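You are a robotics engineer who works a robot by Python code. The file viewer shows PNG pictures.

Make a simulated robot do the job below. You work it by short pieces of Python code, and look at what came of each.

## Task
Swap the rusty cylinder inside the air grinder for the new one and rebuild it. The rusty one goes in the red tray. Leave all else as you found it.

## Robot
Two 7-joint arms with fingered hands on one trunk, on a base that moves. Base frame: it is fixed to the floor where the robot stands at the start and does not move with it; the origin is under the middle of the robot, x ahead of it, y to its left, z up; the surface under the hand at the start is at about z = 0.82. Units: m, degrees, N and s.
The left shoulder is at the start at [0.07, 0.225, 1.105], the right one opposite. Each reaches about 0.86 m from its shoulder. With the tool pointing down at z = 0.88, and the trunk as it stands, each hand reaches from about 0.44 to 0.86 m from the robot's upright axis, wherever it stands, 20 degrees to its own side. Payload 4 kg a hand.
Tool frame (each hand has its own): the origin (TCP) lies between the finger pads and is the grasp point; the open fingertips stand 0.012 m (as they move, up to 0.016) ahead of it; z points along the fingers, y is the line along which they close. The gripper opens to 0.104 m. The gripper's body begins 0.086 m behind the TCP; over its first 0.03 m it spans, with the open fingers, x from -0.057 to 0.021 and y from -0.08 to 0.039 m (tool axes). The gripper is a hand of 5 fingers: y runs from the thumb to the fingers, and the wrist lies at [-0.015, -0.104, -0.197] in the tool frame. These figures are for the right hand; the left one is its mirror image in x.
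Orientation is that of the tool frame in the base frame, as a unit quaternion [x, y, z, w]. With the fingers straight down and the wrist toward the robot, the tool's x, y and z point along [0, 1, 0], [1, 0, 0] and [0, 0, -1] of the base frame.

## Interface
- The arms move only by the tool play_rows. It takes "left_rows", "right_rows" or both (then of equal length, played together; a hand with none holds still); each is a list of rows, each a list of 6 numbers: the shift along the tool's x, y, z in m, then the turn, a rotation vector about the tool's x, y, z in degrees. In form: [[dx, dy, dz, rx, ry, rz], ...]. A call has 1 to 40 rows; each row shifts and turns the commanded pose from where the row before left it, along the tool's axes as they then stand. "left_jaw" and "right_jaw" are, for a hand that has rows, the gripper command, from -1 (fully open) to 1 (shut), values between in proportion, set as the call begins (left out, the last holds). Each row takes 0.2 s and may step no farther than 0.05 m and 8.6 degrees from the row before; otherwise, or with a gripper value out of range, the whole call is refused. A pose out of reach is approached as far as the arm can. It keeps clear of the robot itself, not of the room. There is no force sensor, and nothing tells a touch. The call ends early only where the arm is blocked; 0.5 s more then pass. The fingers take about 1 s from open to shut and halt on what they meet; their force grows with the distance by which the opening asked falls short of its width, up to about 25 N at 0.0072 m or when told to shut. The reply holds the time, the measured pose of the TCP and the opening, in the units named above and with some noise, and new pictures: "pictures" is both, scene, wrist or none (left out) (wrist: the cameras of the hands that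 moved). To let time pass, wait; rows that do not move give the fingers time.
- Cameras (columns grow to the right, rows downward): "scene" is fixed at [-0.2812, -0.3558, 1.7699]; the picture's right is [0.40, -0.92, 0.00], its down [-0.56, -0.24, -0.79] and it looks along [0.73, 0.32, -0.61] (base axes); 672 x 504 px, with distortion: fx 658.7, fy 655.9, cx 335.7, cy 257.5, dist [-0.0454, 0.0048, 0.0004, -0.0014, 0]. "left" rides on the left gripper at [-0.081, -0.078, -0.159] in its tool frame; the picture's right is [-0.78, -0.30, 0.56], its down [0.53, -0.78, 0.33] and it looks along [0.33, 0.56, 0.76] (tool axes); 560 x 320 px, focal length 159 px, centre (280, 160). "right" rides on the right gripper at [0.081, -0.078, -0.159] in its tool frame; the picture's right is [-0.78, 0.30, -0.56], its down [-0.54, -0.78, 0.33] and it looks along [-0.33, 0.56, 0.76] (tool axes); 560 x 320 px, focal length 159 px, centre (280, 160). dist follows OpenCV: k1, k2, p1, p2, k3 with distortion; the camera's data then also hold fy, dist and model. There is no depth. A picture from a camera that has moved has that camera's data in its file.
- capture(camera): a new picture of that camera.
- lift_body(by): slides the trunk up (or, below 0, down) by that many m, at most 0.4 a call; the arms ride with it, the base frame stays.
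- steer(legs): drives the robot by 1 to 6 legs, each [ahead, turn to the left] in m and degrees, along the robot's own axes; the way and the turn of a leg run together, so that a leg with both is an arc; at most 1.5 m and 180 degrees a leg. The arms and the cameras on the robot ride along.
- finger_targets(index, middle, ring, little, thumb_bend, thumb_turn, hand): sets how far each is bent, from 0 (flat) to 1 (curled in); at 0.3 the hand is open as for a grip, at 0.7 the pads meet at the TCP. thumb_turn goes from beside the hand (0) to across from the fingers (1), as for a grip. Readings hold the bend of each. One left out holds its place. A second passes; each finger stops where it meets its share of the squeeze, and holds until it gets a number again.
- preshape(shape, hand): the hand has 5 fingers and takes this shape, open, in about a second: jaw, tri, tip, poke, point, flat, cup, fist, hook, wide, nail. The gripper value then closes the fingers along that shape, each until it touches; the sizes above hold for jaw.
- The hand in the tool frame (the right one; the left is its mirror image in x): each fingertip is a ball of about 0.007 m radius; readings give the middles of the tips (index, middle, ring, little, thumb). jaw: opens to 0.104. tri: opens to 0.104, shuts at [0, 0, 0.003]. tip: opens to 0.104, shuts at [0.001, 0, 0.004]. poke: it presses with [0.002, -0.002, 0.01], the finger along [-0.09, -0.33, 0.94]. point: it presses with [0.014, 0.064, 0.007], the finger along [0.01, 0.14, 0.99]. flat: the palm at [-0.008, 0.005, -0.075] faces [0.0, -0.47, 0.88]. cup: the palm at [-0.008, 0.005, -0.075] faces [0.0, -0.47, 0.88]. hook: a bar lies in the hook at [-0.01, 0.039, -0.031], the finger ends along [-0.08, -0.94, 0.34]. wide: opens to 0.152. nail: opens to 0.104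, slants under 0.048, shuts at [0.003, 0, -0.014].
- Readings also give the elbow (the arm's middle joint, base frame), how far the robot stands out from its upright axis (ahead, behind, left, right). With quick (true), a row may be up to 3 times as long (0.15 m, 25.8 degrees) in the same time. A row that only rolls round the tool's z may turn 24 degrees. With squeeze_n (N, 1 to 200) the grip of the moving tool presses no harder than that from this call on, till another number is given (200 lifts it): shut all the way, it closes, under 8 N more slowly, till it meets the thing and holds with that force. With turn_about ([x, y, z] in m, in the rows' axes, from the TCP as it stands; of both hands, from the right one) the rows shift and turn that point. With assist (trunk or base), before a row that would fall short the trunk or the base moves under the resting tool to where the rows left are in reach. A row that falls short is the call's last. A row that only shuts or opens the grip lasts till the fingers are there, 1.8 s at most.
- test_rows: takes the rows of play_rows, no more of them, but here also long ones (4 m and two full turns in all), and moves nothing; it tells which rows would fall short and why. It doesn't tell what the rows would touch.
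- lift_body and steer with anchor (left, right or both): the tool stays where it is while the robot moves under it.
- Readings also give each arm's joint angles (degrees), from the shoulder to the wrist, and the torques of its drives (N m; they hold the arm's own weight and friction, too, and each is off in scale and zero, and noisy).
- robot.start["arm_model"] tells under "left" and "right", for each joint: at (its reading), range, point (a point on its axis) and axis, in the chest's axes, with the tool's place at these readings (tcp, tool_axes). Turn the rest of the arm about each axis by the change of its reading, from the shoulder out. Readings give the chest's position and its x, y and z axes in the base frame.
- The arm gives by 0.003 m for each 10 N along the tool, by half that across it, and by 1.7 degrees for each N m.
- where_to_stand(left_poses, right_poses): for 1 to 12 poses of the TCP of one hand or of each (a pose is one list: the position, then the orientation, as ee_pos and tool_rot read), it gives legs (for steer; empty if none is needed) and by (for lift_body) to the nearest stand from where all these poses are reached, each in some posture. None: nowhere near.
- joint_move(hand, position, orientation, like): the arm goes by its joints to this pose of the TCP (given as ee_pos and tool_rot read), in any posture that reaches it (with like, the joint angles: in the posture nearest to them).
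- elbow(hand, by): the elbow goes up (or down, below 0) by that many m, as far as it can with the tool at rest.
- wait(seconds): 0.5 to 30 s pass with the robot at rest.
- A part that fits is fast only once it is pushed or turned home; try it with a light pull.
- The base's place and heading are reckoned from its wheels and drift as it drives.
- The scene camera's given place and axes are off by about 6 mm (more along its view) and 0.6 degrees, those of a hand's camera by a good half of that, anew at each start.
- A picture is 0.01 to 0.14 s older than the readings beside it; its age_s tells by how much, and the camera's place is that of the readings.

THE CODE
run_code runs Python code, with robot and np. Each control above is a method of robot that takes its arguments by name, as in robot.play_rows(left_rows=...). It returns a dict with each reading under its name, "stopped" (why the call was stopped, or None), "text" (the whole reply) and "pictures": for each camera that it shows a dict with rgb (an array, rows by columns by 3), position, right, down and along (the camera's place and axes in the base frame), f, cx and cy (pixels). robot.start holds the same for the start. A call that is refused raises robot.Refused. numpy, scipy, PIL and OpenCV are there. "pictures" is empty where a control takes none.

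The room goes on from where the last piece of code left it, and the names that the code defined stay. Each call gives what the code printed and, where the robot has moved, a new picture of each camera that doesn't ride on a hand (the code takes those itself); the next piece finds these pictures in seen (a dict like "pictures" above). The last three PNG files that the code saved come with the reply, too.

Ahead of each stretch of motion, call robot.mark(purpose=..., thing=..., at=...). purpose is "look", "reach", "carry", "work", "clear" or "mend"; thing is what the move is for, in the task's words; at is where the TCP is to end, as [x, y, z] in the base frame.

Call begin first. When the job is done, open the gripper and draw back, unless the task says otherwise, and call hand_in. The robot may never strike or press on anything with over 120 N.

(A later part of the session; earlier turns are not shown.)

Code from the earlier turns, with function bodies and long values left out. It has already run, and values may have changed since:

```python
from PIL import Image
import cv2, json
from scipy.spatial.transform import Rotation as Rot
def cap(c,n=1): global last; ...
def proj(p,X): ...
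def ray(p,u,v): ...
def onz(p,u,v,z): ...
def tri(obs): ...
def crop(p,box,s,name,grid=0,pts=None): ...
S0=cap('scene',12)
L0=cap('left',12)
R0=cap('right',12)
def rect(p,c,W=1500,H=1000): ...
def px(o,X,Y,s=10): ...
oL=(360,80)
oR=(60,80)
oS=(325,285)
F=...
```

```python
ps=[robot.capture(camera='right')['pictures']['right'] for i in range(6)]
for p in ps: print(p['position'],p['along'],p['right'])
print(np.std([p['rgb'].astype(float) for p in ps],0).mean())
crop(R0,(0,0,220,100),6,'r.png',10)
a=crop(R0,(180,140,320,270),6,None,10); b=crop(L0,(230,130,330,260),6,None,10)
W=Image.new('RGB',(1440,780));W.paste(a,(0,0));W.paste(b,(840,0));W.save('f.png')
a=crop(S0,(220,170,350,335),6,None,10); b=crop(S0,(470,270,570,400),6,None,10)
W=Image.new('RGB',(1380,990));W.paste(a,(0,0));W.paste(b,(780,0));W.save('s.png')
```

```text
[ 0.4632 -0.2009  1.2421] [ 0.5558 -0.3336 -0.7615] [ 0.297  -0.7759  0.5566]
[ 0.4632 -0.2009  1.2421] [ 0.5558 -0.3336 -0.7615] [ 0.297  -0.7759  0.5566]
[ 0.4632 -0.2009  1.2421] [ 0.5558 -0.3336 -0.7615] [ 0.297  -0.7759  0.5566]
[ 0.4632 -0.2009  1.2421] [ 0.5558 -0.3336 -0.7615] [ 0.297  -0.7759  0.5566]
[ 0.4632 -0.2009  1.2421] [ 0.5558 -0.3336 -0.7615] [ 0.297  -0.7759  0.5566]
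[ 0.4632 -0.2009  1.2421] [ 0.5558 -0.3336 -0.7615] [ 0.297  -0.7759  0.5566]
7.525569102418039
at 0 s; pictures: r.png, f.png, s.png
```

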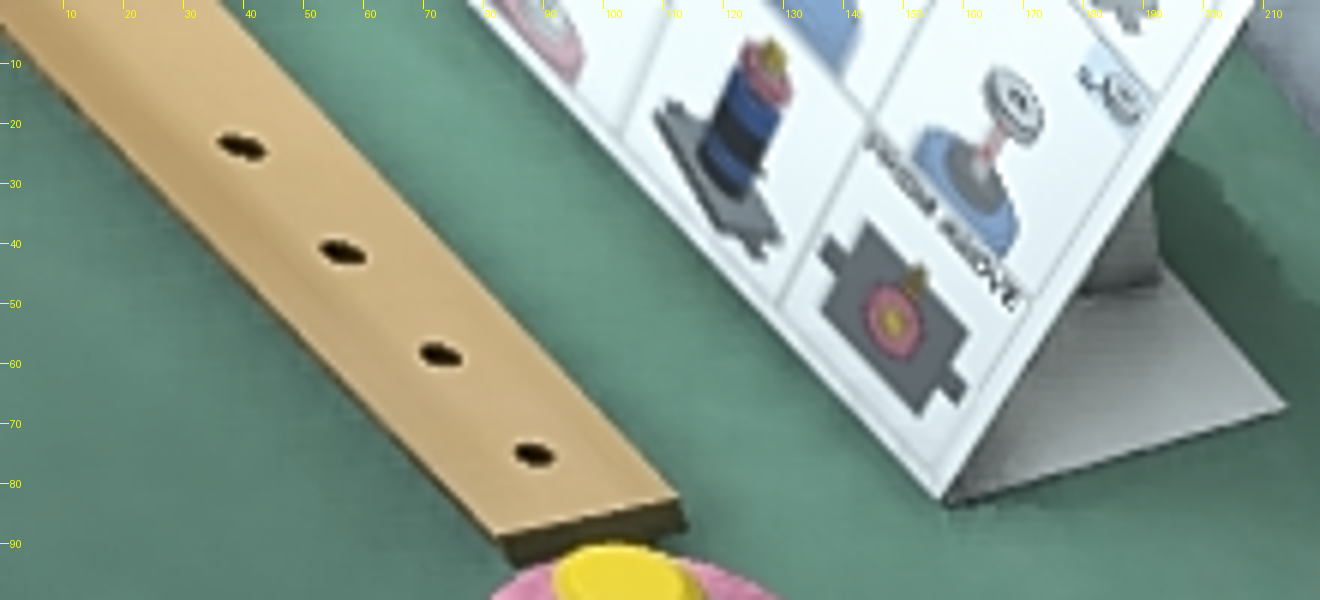

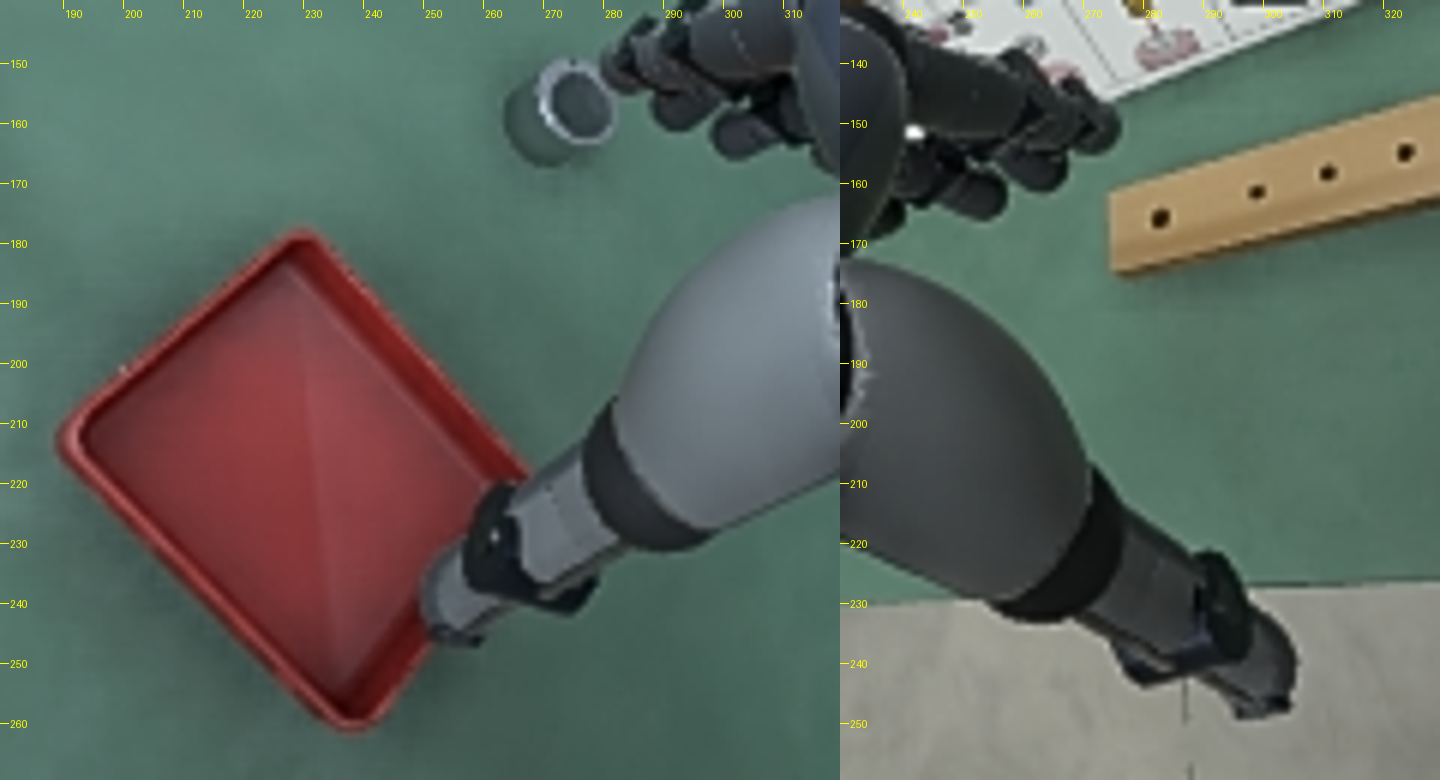

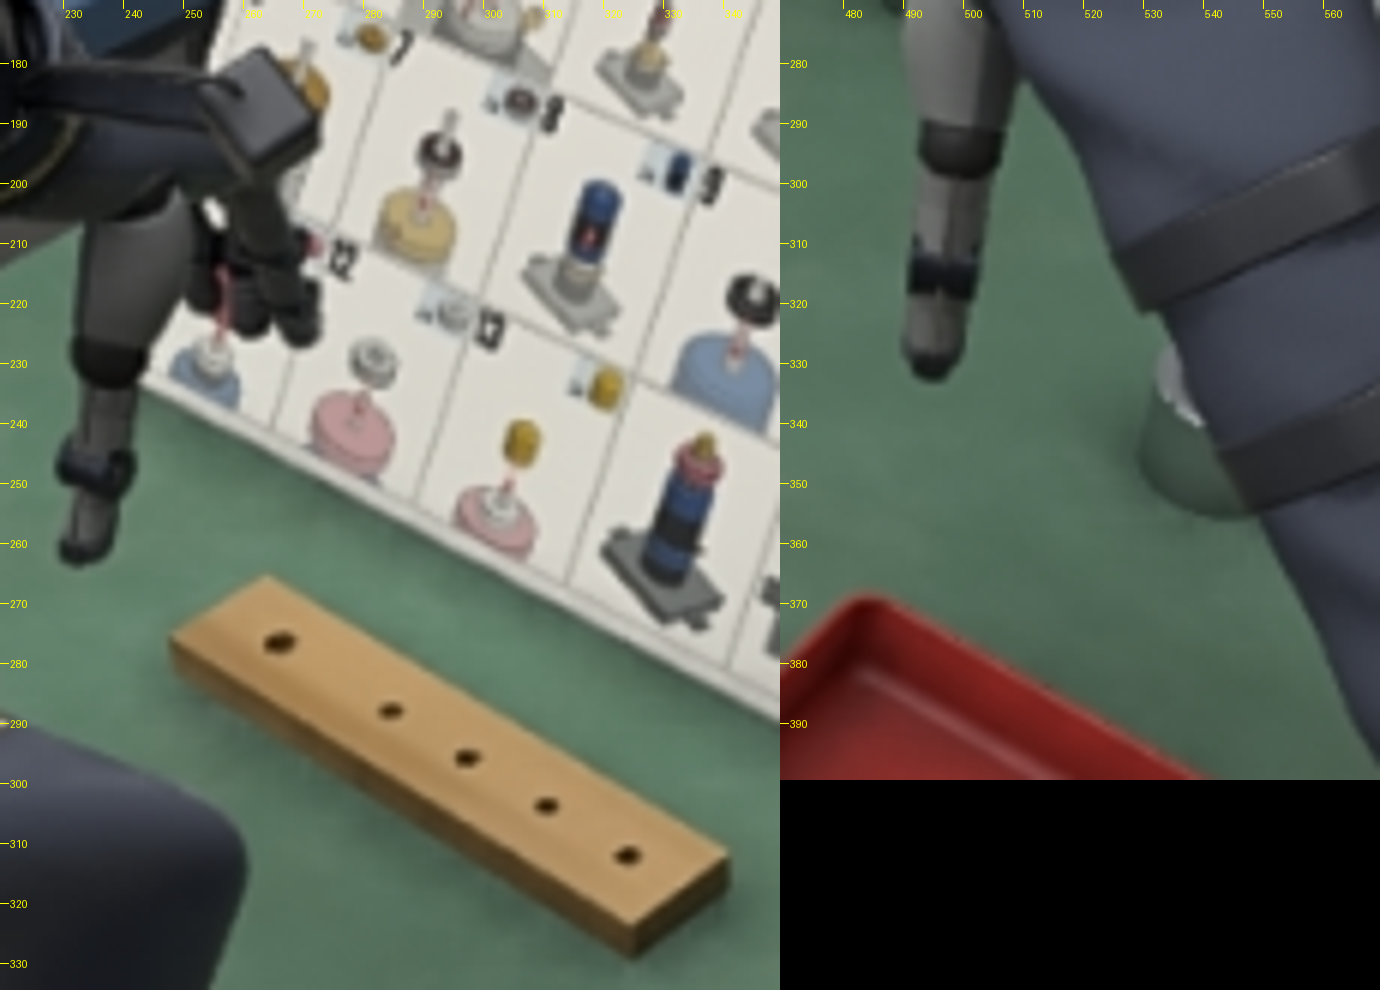

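```python
from scipy.optimize import least_squares
from scipy import ndimage as ndi
def blob(p,u,v,r=4):
    g=p['rgbf'].mean(2)
    for it in range(3):
        x0=int(round(u));y0=int(round(v))
        w=g[y0-r:y0+r+1,x0-r:x0+r+1]
        bg=np.percentile(w,70)
        m=np.clip(bg-w-0.15*(bg-w.min()),0,None)
        yy,xx=np.mgrid[y0-r:y0+r+1,x0-r:x0+r+1]
        u=(m*xx).sum()/m.sum();v=(m*yy).sum()/m.sum()
    return u,v
st=robot.start
def pose(r,h): return np.array(r[h+'_ee_pos']),Rot.from_quat(r[h+'_tool_rot'])
for h,p in(('left',L0),('right',R0)):
    t,R=pose(st,h)
    print(h,R.inv().apply(p['position']-t).round(4),R.inv().apply([p['right'],p['down'],p['along']]).round(4))
def tips(r,h):
    t,R=pose(r,h); return t+R.apply(np.array(r[h+'_fingertips']))
def ball(p,X,rad=.007):
    d=X-p['position'];d/=np.linalg.norm(d);a=np.cross(d,[0,0,1.]);a/=np.linalg.norm(a);b=np.cross(d,a)
    th=np.linspace(0,2*np.pi,24)[:,None]
    return proj(p,X+rad*(np.cos(th)*a+np.sin(th)*b))
def balls(p,Xs): return np.vstack([ball(p,X) for X in Xs])
a=crop(R0,(240,135,320,255),8,None,10,balls(R0,tips(st,'right'))); b=crop(L0,(235,135,315,255),8,None,10,balls(L0,tips(st,'left')))
W=Image.new('RGB',(1280,960));W.paste(a,(0,0));W.paste(b,(640,0));W.save('f.png')
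a=crop(S0,(220,200,290,280),10,None,10,balls(S0,tips(st,'left'))); b=crop(S0,(470,280,540,360),10,None,10,balls(S0,tips(st,'right')))
W=Image.new('RGB',(1400,800));W.paste(a,(0,0));W.paste(b,(700,0));W.save('s.png')
```

```text
left [-0.0821 -0.0786 -0.159 ] [[-0.7748 -0.2955  0.5589]
 [ 0.5359 -0.776   0.3326]
 [ 0.3355  0.5572  0.7596]]
right [ 0.0807 -0.0782 -0.161 ] [[-0.7755  0.2951 -0.5581]
 [-0.5349 -0.7768  0.3325]
 [-0.3355  0.5564  0.7602]]
at 0 s; pictures: f.png, s.png
```

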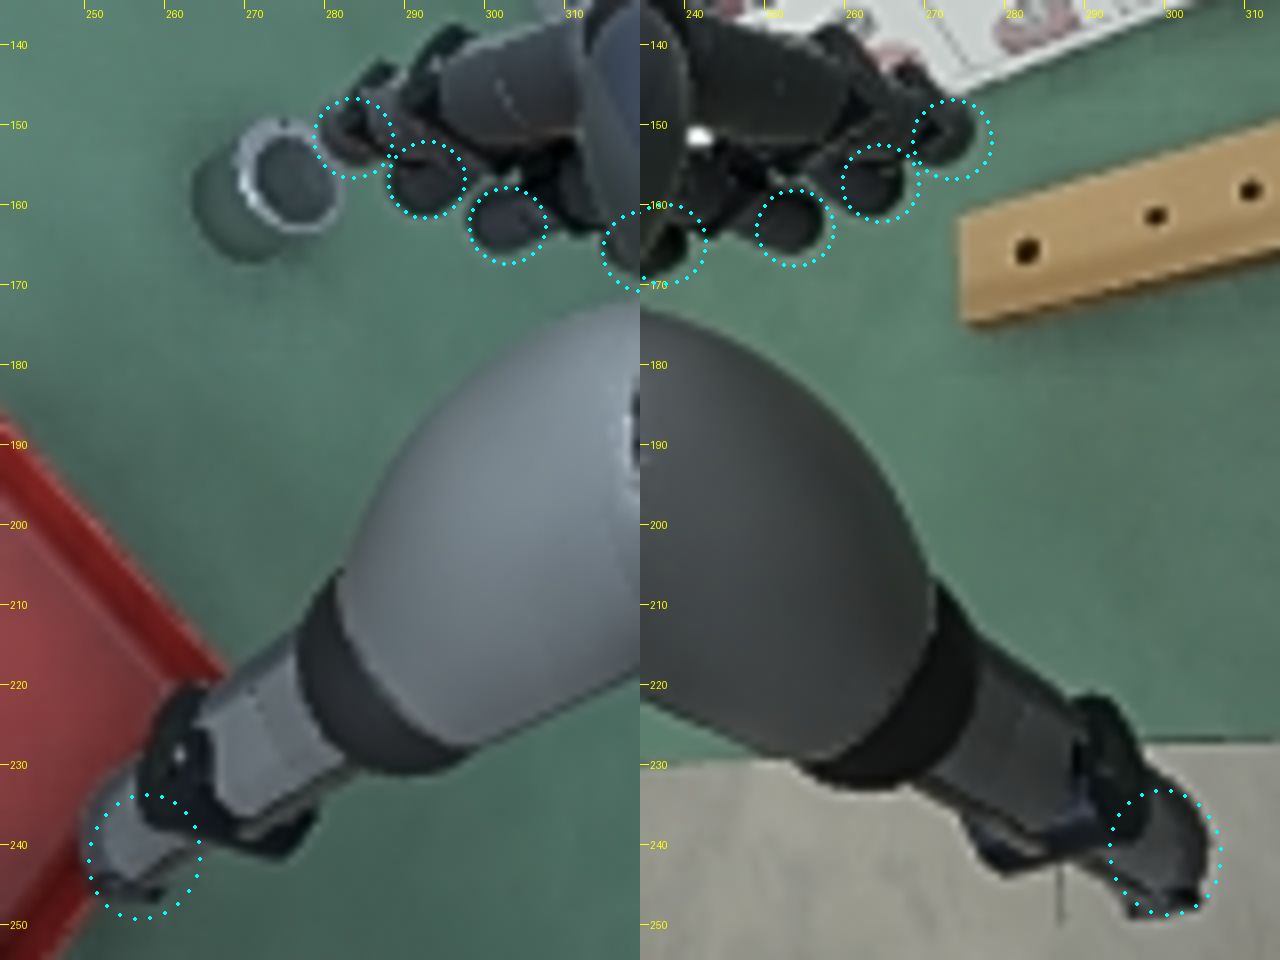

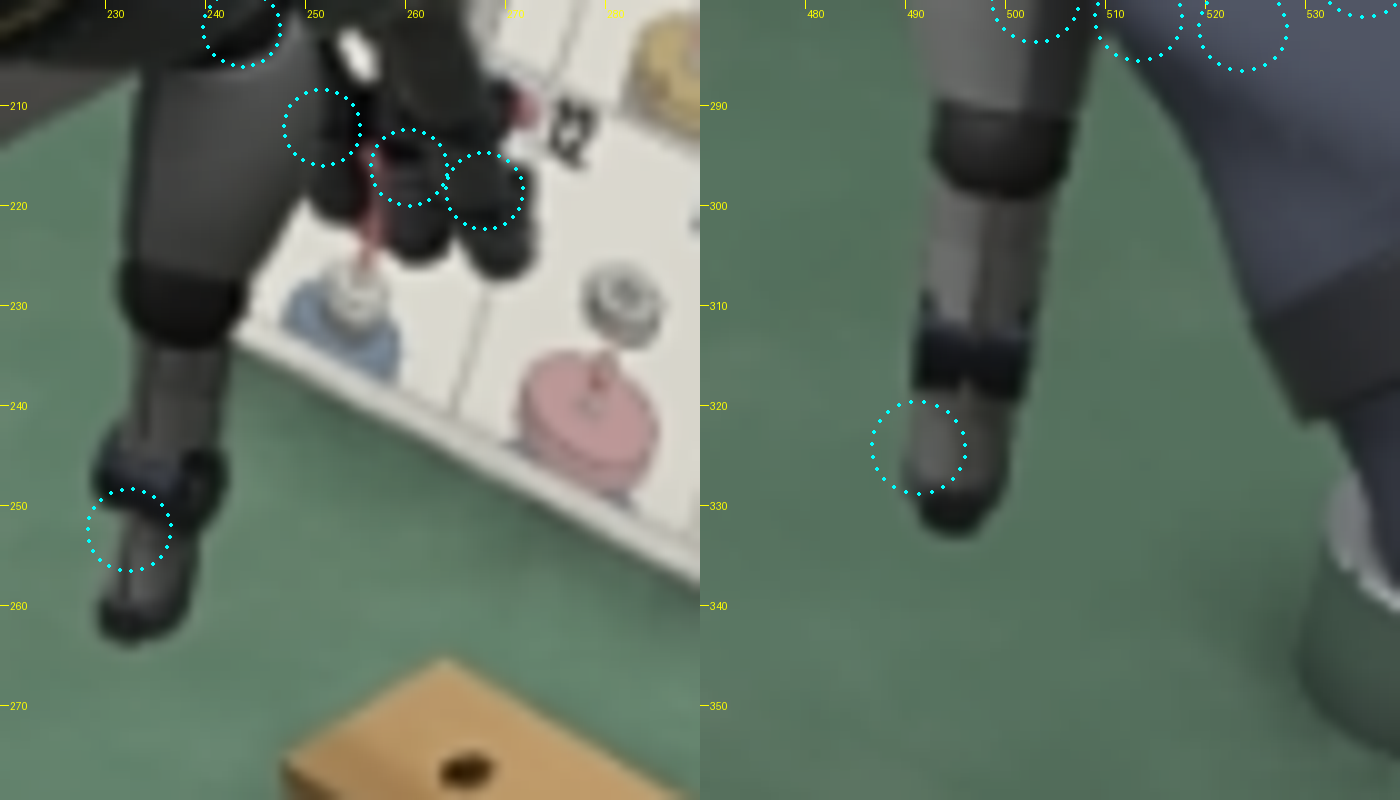

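```python
VIEWS={'S0':('scene',S0),'L0':('left',L0),'R0':('right',R0)}
OBS=[]  # view, point, u, v, sigma
def add(v,n,uv,s=.4): OBS.append((v,n,float(uv[0]),float(uv[1]),s))
hl=[(282,438),(473,384),(616,346),(771,304),(938,258)]
for i,(X,Y) in enumerate(hl): add('L0','h%d'%i,blob(L0,*px((260,130),X,Y,12),r=3),.2)
for i,(X,Y) in enumerate([(280,643),(391,711),(467,758),(546,806),(627,856)]): add('S0','h%d'%i,blob(S0,*px((220,170),X,Y,6),r=3),.2)
for i,(X,Y) in enumerate([(242,147),(342,252),(440,354),(534,454)]): add('R0','h%d'%(i+1),blob(R0,*px((0,0),X,Y,6),r=5),.3)
nm={id(L0):'L0',id(R0):'R0',id(S0):'S0'}
for k,o in F.items():
    for p,u,v in o: add(nm[id(p)],k,(u,v),.4 if k not in('sl','sr') else .7)
# rack corners (top)
add('L0','rk_nr',px((260,130),1078,333,12));add('S0','rk_nr',px((220,170),631,926,6));add('R0','rk_nr',px(oR,225,94))
add('L0','rk_fr',px((260,130),1030,130,12));add('S0','rk_fr',px((220,170),729,852,6));add('R0','rk_fr',px(oR,533,24))
add('L0','rk_nl',px((260,130),180,543,12));add('S0','rk_nl',px((220,170),168,636,6))
add('L0','rk_fl',px((260,130),175,387,12));add('S0','rk_fl',px((220,170),266,574,6))
# card wheel from above, card corners
add('L0','cw',px((185,0),1123,903,8));add('R0','cw',px((0,0),893,321,6));add('S0','cw',px((240,250),479,97,4))
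add('L0','c_tl',px((185,0),48,748,8),.6);add('S0','c_tl',px((220,100),218,66,4),.6)
add('R0','c_ft',px((0,0),1290,406,6),.6);add('S0','c_ft',px((240,250),727,44,4),.6)
FIX=[] # view, X, u,v,sigma (known 3D points)
tl=tips(st,'left');tr=tips(st,'right')
FIX+=[('S0',tl[0],*px((220,200),500,243),.8),('S0',tl[1],*px((220,200),415,228),.8),('S0',tl[4],*px((220,200),141,603),1),('S0',tr[4],*px((470,280),256,490),1)]
FIX+=[('R0',tr[0],*px((240,135),355,128,8),.8),('R0',tr[1],*px((240,135),426,180,8),.8),('R0',tr[2],*px((240,135),506,220,8),.8),('R0',tr[4],*px((240,135),135,845,8),1.2)]
FIX+=[('L0',tl[0],*px((235,135),300,132,8),.8),('L0',tl[1],*px((235,135),230,180,8),.8),('L0',tl[2],*px((235,135),147,221,8),.8),('L0',tl[4],*px((235,135),515,853,8),1.2)]
CAL={c:np.zeros(6) for c in('scene','left','right')}
def corr(p,c,extra=None):
    c=CAL[c] if isinstance(c,str) else c
    if extra is not None: c=c+extra
    M=np.stack([p['right'],p['down'],p['along']],1)
    U,_,Vt=np.linalg.svd(M);M=U@Vt
    q=dict(p);q['position']=p['position']+M@c[:3]
    M=M@Rot.from_rotvec(c[3:]).as_matrix()
    q['right'],q['down'],q['along']=M.T
    return q
PTS={};VC={};EX={}
SAMEZ=[['h0','h1','h2','h3','h4','rk_nr','rk_fr','rk_nl','rk_fl'],['nl','nr','fr'],['sl','sr']]
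def bundle(verbose=True):
    names=sorted({o[1] for o in OBS if sum(q[1]==o[1] for q in OBS)>1})
    obs=[o for o in OBS if o[1] in names]
    X0=[PTS[n] if n in PTS else tri([(VIEWS[v][1],u,w) for v,k,u,w,s in obs if k==n])[0] for n in names]
    cams=['scene','left','right']; vs=[v for v in VIEWS if VIEWS[v][0]!='scene']
    x0=np.concatenate([np.concatenate([CAL[c] for c in cams]),np.zeros(6*len(vs)),np.ravel(X0)])
    def un(x):
        C={c:x[6*i:6*i+6] for i,c in enumerate(cams)}
        E={v:x[18+6*i:24+6*i] for i,v in enumerate(vs)}
        X=dict(zip(names,x[18+6*len(vs):].reshape(-1,3)))
        V={v:corr(p,C[c],E.get(v)) for v,(c,p) in VIEWS.items()}
        return C,E,X,V
    byv={v:[o for o in obs if o[0]==v] for v in VIEWS}
    def res(x):
        C,E,X,V=un(x);r=[]
        for v,oo in byv.items():
            if oo: r.append(((proj(V[v],[X[o[1]] for o in oo])-np.array([o[2:4] for o in oo]))/np.array([o[4] for o in oo])[:,None]).ravel())
        for v,Y,u,w,s in FIX: r.append((proj(V[v],Y)[0]-[u,w])/s)
        r.append(C['scene']/np.array([.005,.005,.009,.008,.008,.008]))
        for c in cams[1:]: r.append(C[c]/np.array([.0025,.0025,.004,.005,.005,.005]))
        for v in vs: r.append(E[v]/np.array([.0007]*3+[.0012]*3))
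        for g in SAMEZ:
            z=np.array([X[n][2] for n in g if n in X]); r.append((z-z.mean())/.0003)
        return np.concatenate(r)
    s=least_squares(res,x0,x_scale=.001,loss='soft_l1',f_scale=2)
    C,E,X,V=un(s.x);CAL.update(C);PTS.update(X);VC.update(V);EX.update(E)
    cov=np.linalg.inv(s.jac.T@s.jac);sd=np.sqrt(np.diag(cov))
    if verbose:
        print('cost',s.cost,len(s.fun))
        for i,c in enumerate(cams): print(c,(C[c][:3]*1e3).round(1),np.degrees(C[c][3:]).round(2),(sd[6*i:6*i+3]*1e3).round(1))
        for i,n in enumerate(names): print(n,X[n].round(4),(sd[18+6*len(vs)+3*i:][:3]*1e3).round(1),[(o[0],(proj(V[o[0]],X[n])[0]-o[2:4]).round(1).tolist()) for o in obs if o[1]==n])
        print([(v,(proj(V[v],Y)[0]-[u,w]).round(1).tolist()) for v,Y,u,w,s in FIX])
bundle()
```

```text
cost 10.044733895795392 162
scene [-1.1 -1.2  3.4] [ 0.38 -0.11  0.76] [3.2 3.3 3.6]
left [ 0.6  0.9 -0.1] [0.06 0.33 0.02] [1.1 1.1 1.6]
right [ 1.   0.7 -0.6] [ 0.04 -0.2   0.06] [1.1 1.1 1.6]
c_ft [ 0.9386 -0.0417  0.8141] [25.9  7.5 21.4] [('R0', [0.0, 0.1]), ('S0', [-0.1, -0.1])]
c_tl [1.0053 0.3664 1.0874] [12.1  6.7  5.7] [('L0', [0.3, -0.3]), ('S0', [-0.3, -0.0])]
cap [ 0.5676 -0.0559  0.998 ] [1.2 0.7 1.8] [('L0', [0.1, 0.1]), ('R0', [0.1, -0.2]), ('S0', [-0.0, 0.0])]
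cw [0.7807 0.0547 0.8609] [3.  1.4 3.1] [('L0', [-0.0, 0.0]), ('R0', [-0.0, -0.1]), ('S0', [0.1, 0.1])]
fr [ 0.5949 -0.1278  0.8301] [1.7 0.9 2.6] [('R0', [0.0, 0.1]), ('S0', [-0.1, -0.1])]
h0 [0.7202 0.2569 0.8357] [2.4 1.9 2.7] [('L0', [0.0, 0.0]), ('S0', [-0.0, -0.0])]
h1 [0.7004 0.2    0.8357] [2.2 1.6 2.7] [('L0', [-0.0, -0.0]), ('S0', [-0.0, -0.0]), ('R0', [-0.0, 0.1])]
h2 [0.6871 0.1624 0.8357] [2.1 1.5 2.7] [('L0', [0.0, 0.0]), ('S0', [0.0, -0.1]), ('R0', [-0.0, -0.0])]
h3 [0.6738 0.1244 0.8357] [2.  1.3 2.7] [('L0', [-0.0, -0.1]), ('S0', [-0.0, 0.0]), ('R0', [-0.0, 0.0])]
h4 [0.6606 0.0866 0.8357] [2.  1.2 2.7] [('L0', [-0.1, 0.0]), ('S0', [0.1, 0.1]), ('R0', [-0.0, -0.1])]
nl [0.5414 0.0165 0.8301] [1.5 1.1 2.5] [('L0', [0.3, -0.1]), ('R0', [0.0, -0.2]), ('S0', [-0.2, -0.0])]
nr [ 0.502  -0.0954  0.8301] [1.3 0.9 2.5] [('L0', [0.0, 0.1]), ('R0', [0.1, -0.2]), ('S0', [-0.1, 0.3])]
rk_fl [0.7561 0.2821 0.8357] [2.8 2.2 2.7] [('L0', [0.1, -0.1]), ('S0', [-0.1, -0.0])]
rk_fr [0.6765 0.0548 0.8358] [2.1 1.1 2.7] [('L0', [-0.2, 0.1]), ('S0', [0.1, -0.1]), ('R0', [0.0, 0.2])]
rk_nl [0.7088 0.2981 0.8357] [2.6 2.2 2.7] [('L0', [0.0, 0.3]), ('S0', [0.2, -0.2])]
rk_nr [0.628  0.071  0.8357] [1.9 1.2 2.7] [('L0', [-0.1, -0.2]), ('S0', [0.1, 0.1]), ('R0', [-0.1, 0.0])]
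sl [0.5909 0.0121 0.8244] [2.2 1.4 2.9] [('L0', [0.0, -0.0]), ('S0', [-0.0, 0.0])]
sr [ 0.5434 -0.1231  0.8244] [1.6 1.1 2.9] [('L0', [-0.0, -0.2]), ('R0', [0.1, 0.1]), ('S0', [-0.3, 0.1])]
[('S0', [-0.3, 0.7]), ('S0', [0.6, -0.1]), ('S0', [0.5, -0.8]), ('S0', [-0.2, -0.9]), ('R0', [-0.4, 0.9]), ('R0', [-0.1, -0.4]), ('R0', [0.0, 0.3]), ('R0', [0.9, 0.4]), ('L0', [0.1, 0.5]), ('L0', [-0.1, -0.1]), ('L0', [-0.4, 0.5]), ('L0', [-0.4, -1.0])]
at 0 s; pictures: none, as the robot has not moved
```

```python
AX=np.array([.5679,-.0558])
def fitrz(obs,ax=None,x0=(.02,.9)):
    ax=AX if ax is None else ax
    f=lambda x:[np.linalg.norm(onz(p,u,v,x[1])[:2]-ax)-x[0] for p,u,v in obs]
    s=least_squares(f,x0);return s.x.round(4),(s.fun*1e3).round(1)
S,Lc,Rc=VC['S0'],VC['L0'],VC['R0']
C={'cap fillet':([(492,178),(433,135),(555,135)],[(470,262),(320,175),(579,205)],[(700,288),(612,245),(829,200)]),
'cap bot':([(492,237)],[(505,324),(598,275)],[(690,346),(606,295)]),
'fl top':([(492,262),(411,210),(573,212)],[(510,362),(318,240),(644,285)],[(680,382),(566,300),(846,262)]),
'fl bot':([(490,283)],[(520,388)],[(680,400)]),
'wh top':([(490,345),(333,240),(650,243)],[(530,480),(186,265),(779,330)],[(660,488),(456,335),(962,285)]),
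'wh bot':([(490,393)],[(540,521)],[(655,521)]),
'h cham':([(490,481)],[(575,600)],[(650,591)]),
'band t':([(485,565)],[(600,657)],[(635,644)]),
'band b':([(482,712)],[(630,741)],[(615,728)]),
'h bot':([(480,792)],[(640,780)],[(600,766)]),
'b bot':([(478,880)],[(660,820)],[(590,804)])}
for k,(a,b,c) in C.items():
    print(k,fitrz([(S,*px(oS,*q)) for q in a]+[(Rc,*px(oR,*q)) for q in b]+[(Lc,*px(oL,*q)) for q in c],x0=(.02,.95)))
# new cylinder bottom outline
pts=[onz(S,*px((470,270),X-780,Y,6),.82) for X,Y in[(1139,455),(1165,500),(1220,519),(1255,515)]]+[onz(Rc,*px((235,60),X,Y),.82) for X,Y in[(290,1000),(310,1050),(365,1079),(305,960)]]+[onz(Lc,*px((350,0),X,Y,7),.82) for X,Y in[(910,155),(970,187),(1080,163),(1150,115)]]
pts=np.array(pts)[:,:2]
s=least_squares(lambda x:np.linalg.norm(pts-x[:2],axis=1)-x[2],[.75,-.3,.025]);print('new',s.x,s.fun.round(4))
NEW=s.x[:2]
print(fitrz([(Rc,*px((235,60),*q)) for q in[(345,960),(400,897),(435,1041),(481,995),(370,1018)]]+[(Lc,*px((350,0),*q,7)) for q in[(962,30),(1040,63),(1130,35)]]+[(S,*px((470,270),1155-780,370,6)),(S,*px((470,270),1195-780,424,6))],NEW))
print('notch',onz(Rc,*px((235,60),405,903),.86))
for X,Y in[(978,478),(838,610),(1140,812),(1275,650)]: print('tray',onz(S,*px((240,250),X,Y,4),.85).round(3))
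print('nipple',tri([(S,*px(oS,668,570)),(Rc,*px(oR,975,532))]))
print('arbor',onz(Rc,*px((235,60),225,350),.82))
print('card', onz(S,*px((240,250),535,192,4),.82), onz(Lc,*px((260,130),170,205,12),.82))
print('table edge',[onz(S,u,v,.82).round(3) for u,v in[(246,360),(396,469),(116,256),(420,208),(660,310)]])
```

```text
cap fillet (array([0.0111, 0.9953]), array([-0.3, -0.2,  0. ,  0.4, -0.3,  0.5, -0.1,  0.1,  0. ]))
cap bot (array([0.0065, 0.97  ]), array([-4.5, -2.5,  4.3, -2.2,  4.8]))
fl top (array([0.015 , 0.9787]), array([-0.4, -0.5, -0.3,  0.2, -0.3,  0.3,  0.6, -0.2,  0.5]))
fl bot (array([0.0053, 0.9557]), array([-0. ,  0.2, -0.2]))
wh top (array([0.0283, 0.9708]), array([-0.3,  0.3,  0.6, -0. , -0.7,  0.3,  0.3, -0.5, -0. ]))
wh bot (array([0.0282, 0.9593]), array([-0. ,  0.2, -0.2]))
h cham (array([0.0311, 0.9403]), array([-0. ,  0.4, -0.4]))
band t (array([0.0309, 0.9189]), array([ 0. ,  0.3, -0.3]))
band b (array([0.0306, 0.8802]), array([-0. , -0.2,  0.2]))
h bot (array([0.0299, 0.858 ]), array([-0. , -0.3,  0.3]))
b bot (array([0.0292, 0.8331]), array([-0. , -0.3,  0.3]))
new [ 0.74552594 -0.35408432  0.02458028] [-0.0012 -0.0007 -0.0005 -0.0003  0.0003  0.0005  0.0001 -0.0011  0.001
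  0.0008  0.0008  0.0002]
(array([0.0248, 0.8576]), array([ 1.4, -0.3, -0.8,  0. ,  1.8,  0.3,  0.6, -1.4, -0.3, -1.3]))
notch [ 0.76252236 -0.34105861  0.86      ]
tray [ 0.614 -0.264  0.85 ]
tray [ 0.512 -0.224  0.85 ]
tray [ 0.454 -0.37   0.85 ]
tray [ 0.562 -0.409  0.85 ]
nipple (array([ 0.62307005, -0.07585221,  0.84450295]), [array([-0., -0.]), array([0., 0.])])
arbor [ 0.96043407 -0.20295544  0.82      ]
card [0.76198136 0.01392943 0.82      ] [0.82810473 0.27034943 0.82      ]
table edge [array([0.488, 0.18 , 0.82 ]), array([ 0.363, -0.177,  0.82 ]), array([0.67 , 0.641, 0.82 ]), array([1.149, 0.027, 0.82 ]), array([ 0.958, -0.575,  0.82 ])]
at 0 s; pictures: none, as the robot has not moved
```

```python
from scipy.spatial.transform import Slerp, RotationSpline
from scipy.interpolate import CubicSpline, PchipInterpolator
Rd=Rot.from_matrix(np.array([[0,1,0],[1,0,0],[0,0,-1.]]).T)
def down(yaw): return Rot.from_euler('z',yaw,degrees=True)*Rd
def sideL(th):
    t=np.radians(th);return Rot.from_matrix(np.array([[0,0,-1],[-np.sin(t),np.cos(t),0],[np.cos(t),np.sin(t),0]]).T)
CMD={'left':(np.array([.5244,.1606,1.097]),Rd),'right':(np.array([.5415,-.2815,1.0817]),Rd)}
def path(start,wps,n=None,v=.03,w=6.5,ease=True):
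    """smooth path through waypoints [(pos,Rot)], returns list of poses, one per row"""
    P=[start]+[(np.array(p,float),R) for p,R in wps]
    seg=[max(np.linalg.norm(b[0]-a[0])/v,np.degrees((a[1].inv()*b[1]).magnitude())/w,1e-3) for a,b in zip(P,P[1:])]
    s=np.concatenate([[0],np.cumsum(seg)])
    fp=PchipInterpolator(s,np.array([p[0] for p in P])) if len(P)>2 else (lambda u:P[0][0]+(P[1][0]-P[0][0])*u/s[-1])
    fr=Slerp(s,Rot.concatenate([p[1] for p in P]))
    if n is None: n=max(1,int(np.ceil(s[-1]*(1.25 if ease else 1))))
    t=np.arange(1,n+1)/n
    if ease: t=.5*t+.5*(t*t*(3-2*t))
    return [(np.array(fp(u)),fr(min(u,s[-1]))) for u in t*s[-1]]
def torows(start,poses):
    rows=[];p,R=start
    for q,Q in poses:
        rows.append([float(x) for x in np.r_[R.inv().apply(q-p),np.degrees((R.inv()*Q).as_rotvec())]]);p,R=q,Q
    return rows
LOG=[]
def show(r,hands=('left','right')):
    for h in hands:
        t,R=pose(r,h);c,Q=CMD[h]
        print(h,'pos',t,'err mm',((t-c)*1e3).round(1),'rot err',np.degrees((R*Q.inv()).as_rotvec()).round(2),'gap',r[h+'_finger_gap'],'q',r[h+'_joint angles'],'tq',r[h+'_joint torques'])
    print('t',r['time_s'],'stopped',r['stopped'],'chest',r['chest position'])
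def go(left=None,right=None,n=None,v=.03,w=6.5,ease=True,test=False,quiet=False,**kw):
    global RD
    W={h:x for h,x in(('left',left),('right',right)) if x is not None}
    if n is None: n=max(len(path(CMD[h],x,None,v,w,ease)) for h,x in W.items())
    PP={h:path(CMD[h],x,n,v,w,ease) for h,x in W.items()}
    a={h+'_rows':torows(CMD[h],PP[h]) for h in W}
    if test:
        r=robot.test_rows(**a);print(n,r['text']);return r
    r=robot.play_rows(**a,**kw)
    for h in W: CMD[h]=PP[h][-1]
    RD=r;LOG.append((dict(CMD),r))
    if not quiet or r['stopped']: show(r,W.keys())
    if r['stopped']: print(r['text'])
    return r
A3=lambda z,dx=0,dy=0:np.array([AX[0]+dx,AX[1]+dy,z])
for th in(-60,-75,-90):
    R=sideL(th);z=R.apply([0,0,1])
    go(left=[(A3(.94)-.11*z,R),(A3(.905),R),(A3(1.04),R),(A3(1.04,0,.2),R),(A3(.90,0,.2),R)],test=True,v=.045,w=8,n=38)
for yaw in(0,30,60):
    R=down(yaw)
    go(right=[(A3(1.06),R),(A3(.99),R),(A3(.88),R),([.68,-.2,.835],R),([.745,-.354,.85],R)],test=True,v=.045,w=8,n=38)
```

```text
38 every row is in reach
left fingertips at the last pose, as now bent (base frame): [[0.62, 0.171, 0.906], [0.621, 0.17, 0.889], [0.62, 0.174, 0.872], [0.608, 0.189, 0.857], [0.518, 0.113, 0.9]]
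38 every row is in reach
left fingertips at the last pose, as now bent (base frame): [[0.625, 0.157, 0.906], [0.626, 0.156, 0.889], [0.626, 0.16, 0.872], [0.618, 0.177, 0.857], [0.511, 0.127, 0.9]]
38 every row is in reach
left fingertips at the last pose, as now bent (base frame): [[0.626, 0.141, 0.906], [0.627, 0.14, 0.889], [0.628, 0.144, 0.872], [0.625, 0.163, 0.857], [0.509, 0.142, 0.9]]
38 every row is in reach
right fingertips at the last pose, as now bent (base frame): [[0.803, -0.348, 0.847], [0.804, -0.365, 0.846], [0.804, -0.382, 0.85], [0.802, -0.397, 0.869], [0.686, -0.354, 0.848]]
38 right hand would fall short: row 28, 29, 30, 31, 32, 33, 34, 35, 36, 37, 38 (row 28: joint 7 at its end (1 is at the shoulder); short by 0.006 m and 0.0 degrees; another posture of the arm reaches the last pose; with assist the robot looks for a place from which the rows are in reach)
right fingertips at the last pose, as now bent (base frame): [[0.792, -0.32, 0.847], [0.802, -0.334, 0.846], [0.81, -0.349, 0.85], [0.816, -0.363, 0.869], [0.694, -0.383, 0.848]]
38 right hand would fall short: row 15, 16, 24, 25, 26, 27, 28, 29, 30, 31, 32, 33, 34, 35, 36, 37, 38 (row 15: joint 7 at its end (1 is at the shoulder); short by 0.005 m and 5.0 degrees; no clear posture reaches the last pose from here; it does with the base 0.1 m ahead and 0.0 to the left; it does with the tool turned by [-15.0, -26.0, 0.0] degrees about the base axes; with assist the robot looks for a place from which the rows are in reach)
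right fingertips at the last pose, as now bent (base frame): [[0.769, -0.301, 0.847], [0.784, -0.308, 0.846], [0.799, -0.317, 0.85], [0.811, -0.326, 0.869], [0.716, -0.405, 0.848]]
at 0 s; pictures: scene
```

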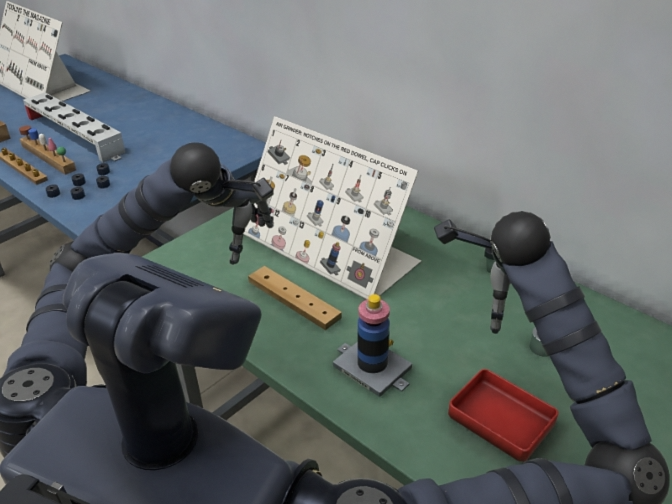

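```python
RL=sideL(-75);zL=RL.apply([0,0,1]);yL=RL.apply([0,1,0])
GL=A3(.908)-.007*zL
robot.mark(purpose='reach',thing='air grinder housing (left hand) and its cap (right hand)',at=[float(x) for x in GL])
r=robot.preshape(shape='tri',hand='left');print(r['left_fingertips'],r['left_bend'])
r=robot.preshape(shape='tri',hand='right');print(r['right_fingertips'],r['right_bend'])
show(r)
jw=lambda g:float(np.clip(1-2*g/.104,-1,1))
r=go(left=[(GL-.075*zL+[0,0,.015],RL)],right=[(A3(1.05,0,.0025),down(0))],left_jaw=jw(.09),right_jaw=jw(.045))
print(r['left_fingertips'],r['right_fingertips'],r['left_elbow'],r['right_elbow'])
S1=cap('scene',8);L1=cap('left',10);R1=cap('right',10)
for p in (L1,R1): p['cx']=279.5;p['cy']=159.5
crop(L1,(0,0,560,320),2.5,'l.png',20);crop(R1,(0,0,560,320),2.5,'r.png',20)
```

```text
[[-0.0089, 0.0582, 0.0028], [0.0099, 0.0594, 0.0042], [0.0255, -0.0066, -0.0514], [0.0369, -0.0079, -0.0553], [-0.0001, -0.059, 0.0024]] [0.31, 0.3, 0.93, 0.92, 0.3, 0.97]
[[0.0075, 0.0584, 0.0035], [-0.0092, 0.0589, 0.0036], [-0.025, -0.0072, -0.0519], [-0.0368, -0.0087, -0.0552], [-0.0005, -0.0596, 0.0015]] [0.31, 0.3, 0.93, 0.92, 0.3, 0.97]
left pos [0.5245 0.1609 1.0966] err mm [ 0.1  0.3 -0.4] rot err [0. 0. 0.] gap 0.1023 q [83.8, 34.1, -44.8, 109.8, 60.3, -115.2, 54.7] tq [17.39, 0.76, 7.16, 0.45, -0.73, 0.52, -0.05]
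right pos [ 0.5412 -0.2813  1.0809] err mm [-0.3  0.2 -0.8] rot err [0.08 0.08 0.08] gap 0.102 q [82.2, 54.0, -46.4, 107.1, -112.4, 101.3, -138.9] tq [11.22, -0.34, 5.24, -0.52, -0.24, -0.7, -0.11]
t 1.8 stopped None chest [0.0002, -0.0004, 1.105]
left pos [0.5461 0.0239 0.9227] err mm [-0.6  0.5 -0.3] rot err [ 0.08 -0.16  0.11] gap 0.0892 q [12.7, 26.2, -28.9, 114.3, 30.5, -20.0, 90.2] tq [10.85, 1.84, 5.16, 7.63, -0.19, 1.19, -0.11]
right pos [ 0.5676 -0.052   1.0503] err mm [-0.3  1.3  0.3] rot err [0.08 0.08 0.08] gap 0.0451 q [91.5, 23.4, -66.5, 98.8, -121.2, 101.1, -114.5] tq [13.48, -0.44, 5.65, -0.32, -0.37, -0.4, -0.03]
t 5.9 stopped None chest [0.0001, 0.0004, 1.1063]
[[-0.0089, 0.0521, 0.0038], [0.0098, 0.0524, 0.0042], [0.0249, -0.0082, -0.0546], [0.037, -0.0071, -0.0618], [0.0004, -0.053, 0.0033]] [[0.0089, 0.0298, 0.0035], [-0.0091, 0.0297, 0.004], [-0.0252, -0.0071, -0.0547], [-0.0358, -0.0076, -0.062], [-0.0002, -0.0305, 0.003]] [0.1551, 0.3626, 0.8175] [0.3829, -0.3375, 1.1227]
at 6 s; pictures: scene, l.png, r.png
```

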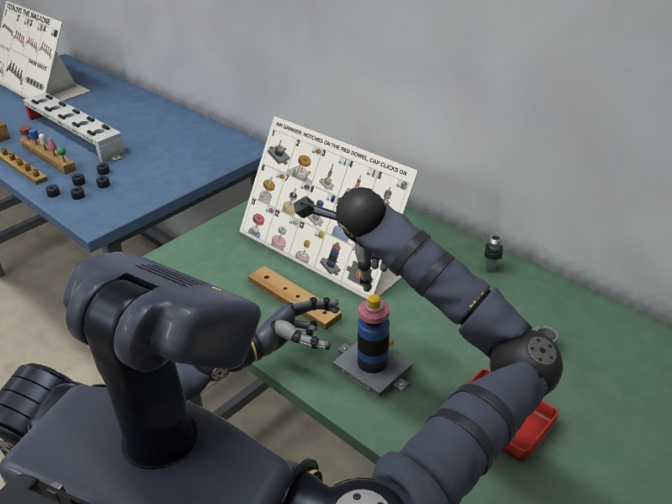

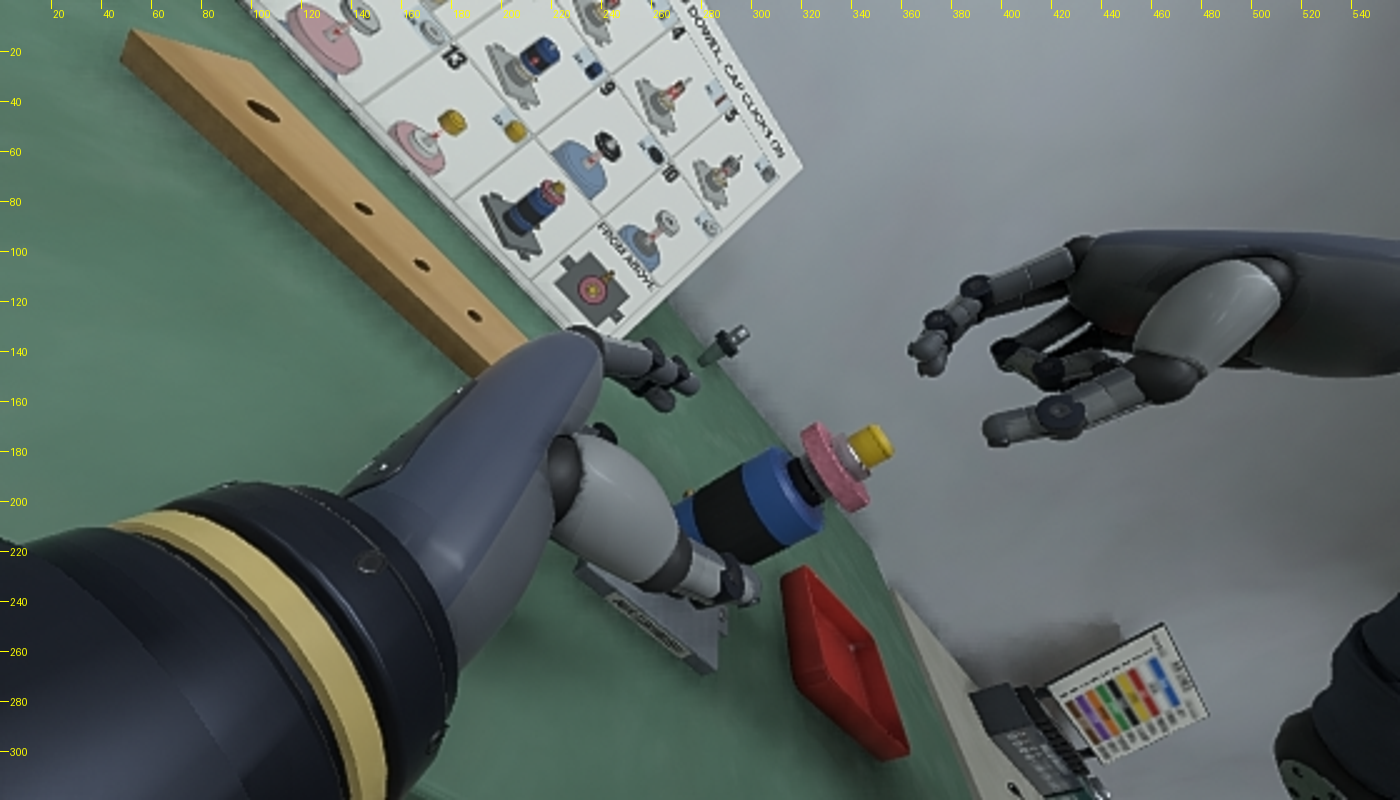

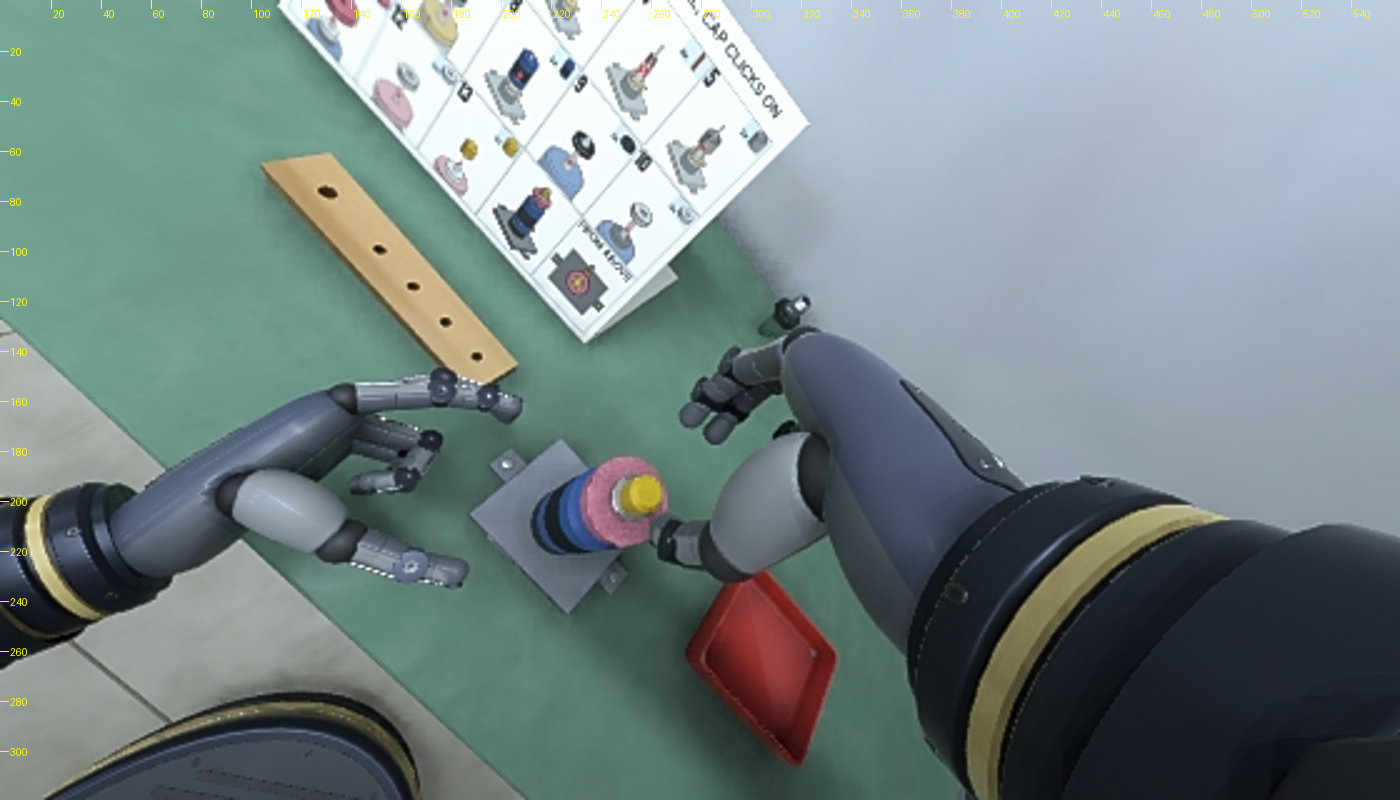

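```python
VIEWS['L1']=('left',L1);VIEWS['R1']=('right',R1)
for v,p,c in(('L1',L1,'left'),('R1',R1,'right')):
    q=corr(p,c)
    for i in range(5):
        u=proj(q,PTS['h%d'%i])[0]
        if v=='L1' and i==4: continue
        b=blob(p,*u,r=(8 if v=='L1' and i==0 else 5 if v=='L1' else 4));print(v,i,u.round(1),np.round(b,1))
        add(v,'h%d'%i,b,.3)
q=corr(R1,'right');ql=corr(L1,'left')
th=np.linspace(0,2*np.pi,40)
def circ(r,z,ax=None,n=40):
    ax=AX if ax is None else ax
    th=np.linspace(0,2*np.pi,n,endpoint=False)
    return np.stack([ax[0]+r*np.cos(th),ax[1]+r*np.sin(th),z+0*th],1)
prof=[(.0113,.9955),(.015,.9787),(.028,.971),(.031,.919),(.03,.855)]
M=np.vstack([circ(*a) for a in prof]+[np.array([PTS[k] for k in PTS])])
crop(R1,(130,140,290,255),9,'r.png',10,np.vstack([proj(q,M),balls(q,tips(RD,'left')),balls(q,tips(RD,'right')[[0,1,4]])]))
crop(L1,(220,120,420,280),7,'l.png',10,np.vstack([proj(ql,M),balls(ql,tips(RD,'right')),balls(ql,tips(RD,'left')[[0,1,4]])]))
Image.fromarray(rect(S1,[[274,116],[417.5,170],[374,298],[238,234]])).save('card.png')
```

```text
L1 0 [101.7  41.7] [104.4  44.3]
L1 1 [142.7  81.4] [144.9  83. ]
L1 2 [166.3 104.3] [168.3 105.6]
L1 3 [187.8 125. ] [189.3 125.8]
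R1 0 [130.6  76.7] [130.6  76.5]
R1 1 [151.4  99.6] [151.3  99.4]
R1 2 [164.7 114.2] [164.8 114.1]
R1 3 [177.8 128.6] [177.7 128.4]
R1 4 [190.4 142.4] [190.3 142.2]
at 6 s; pictures: r.png, l.png, card.png
```

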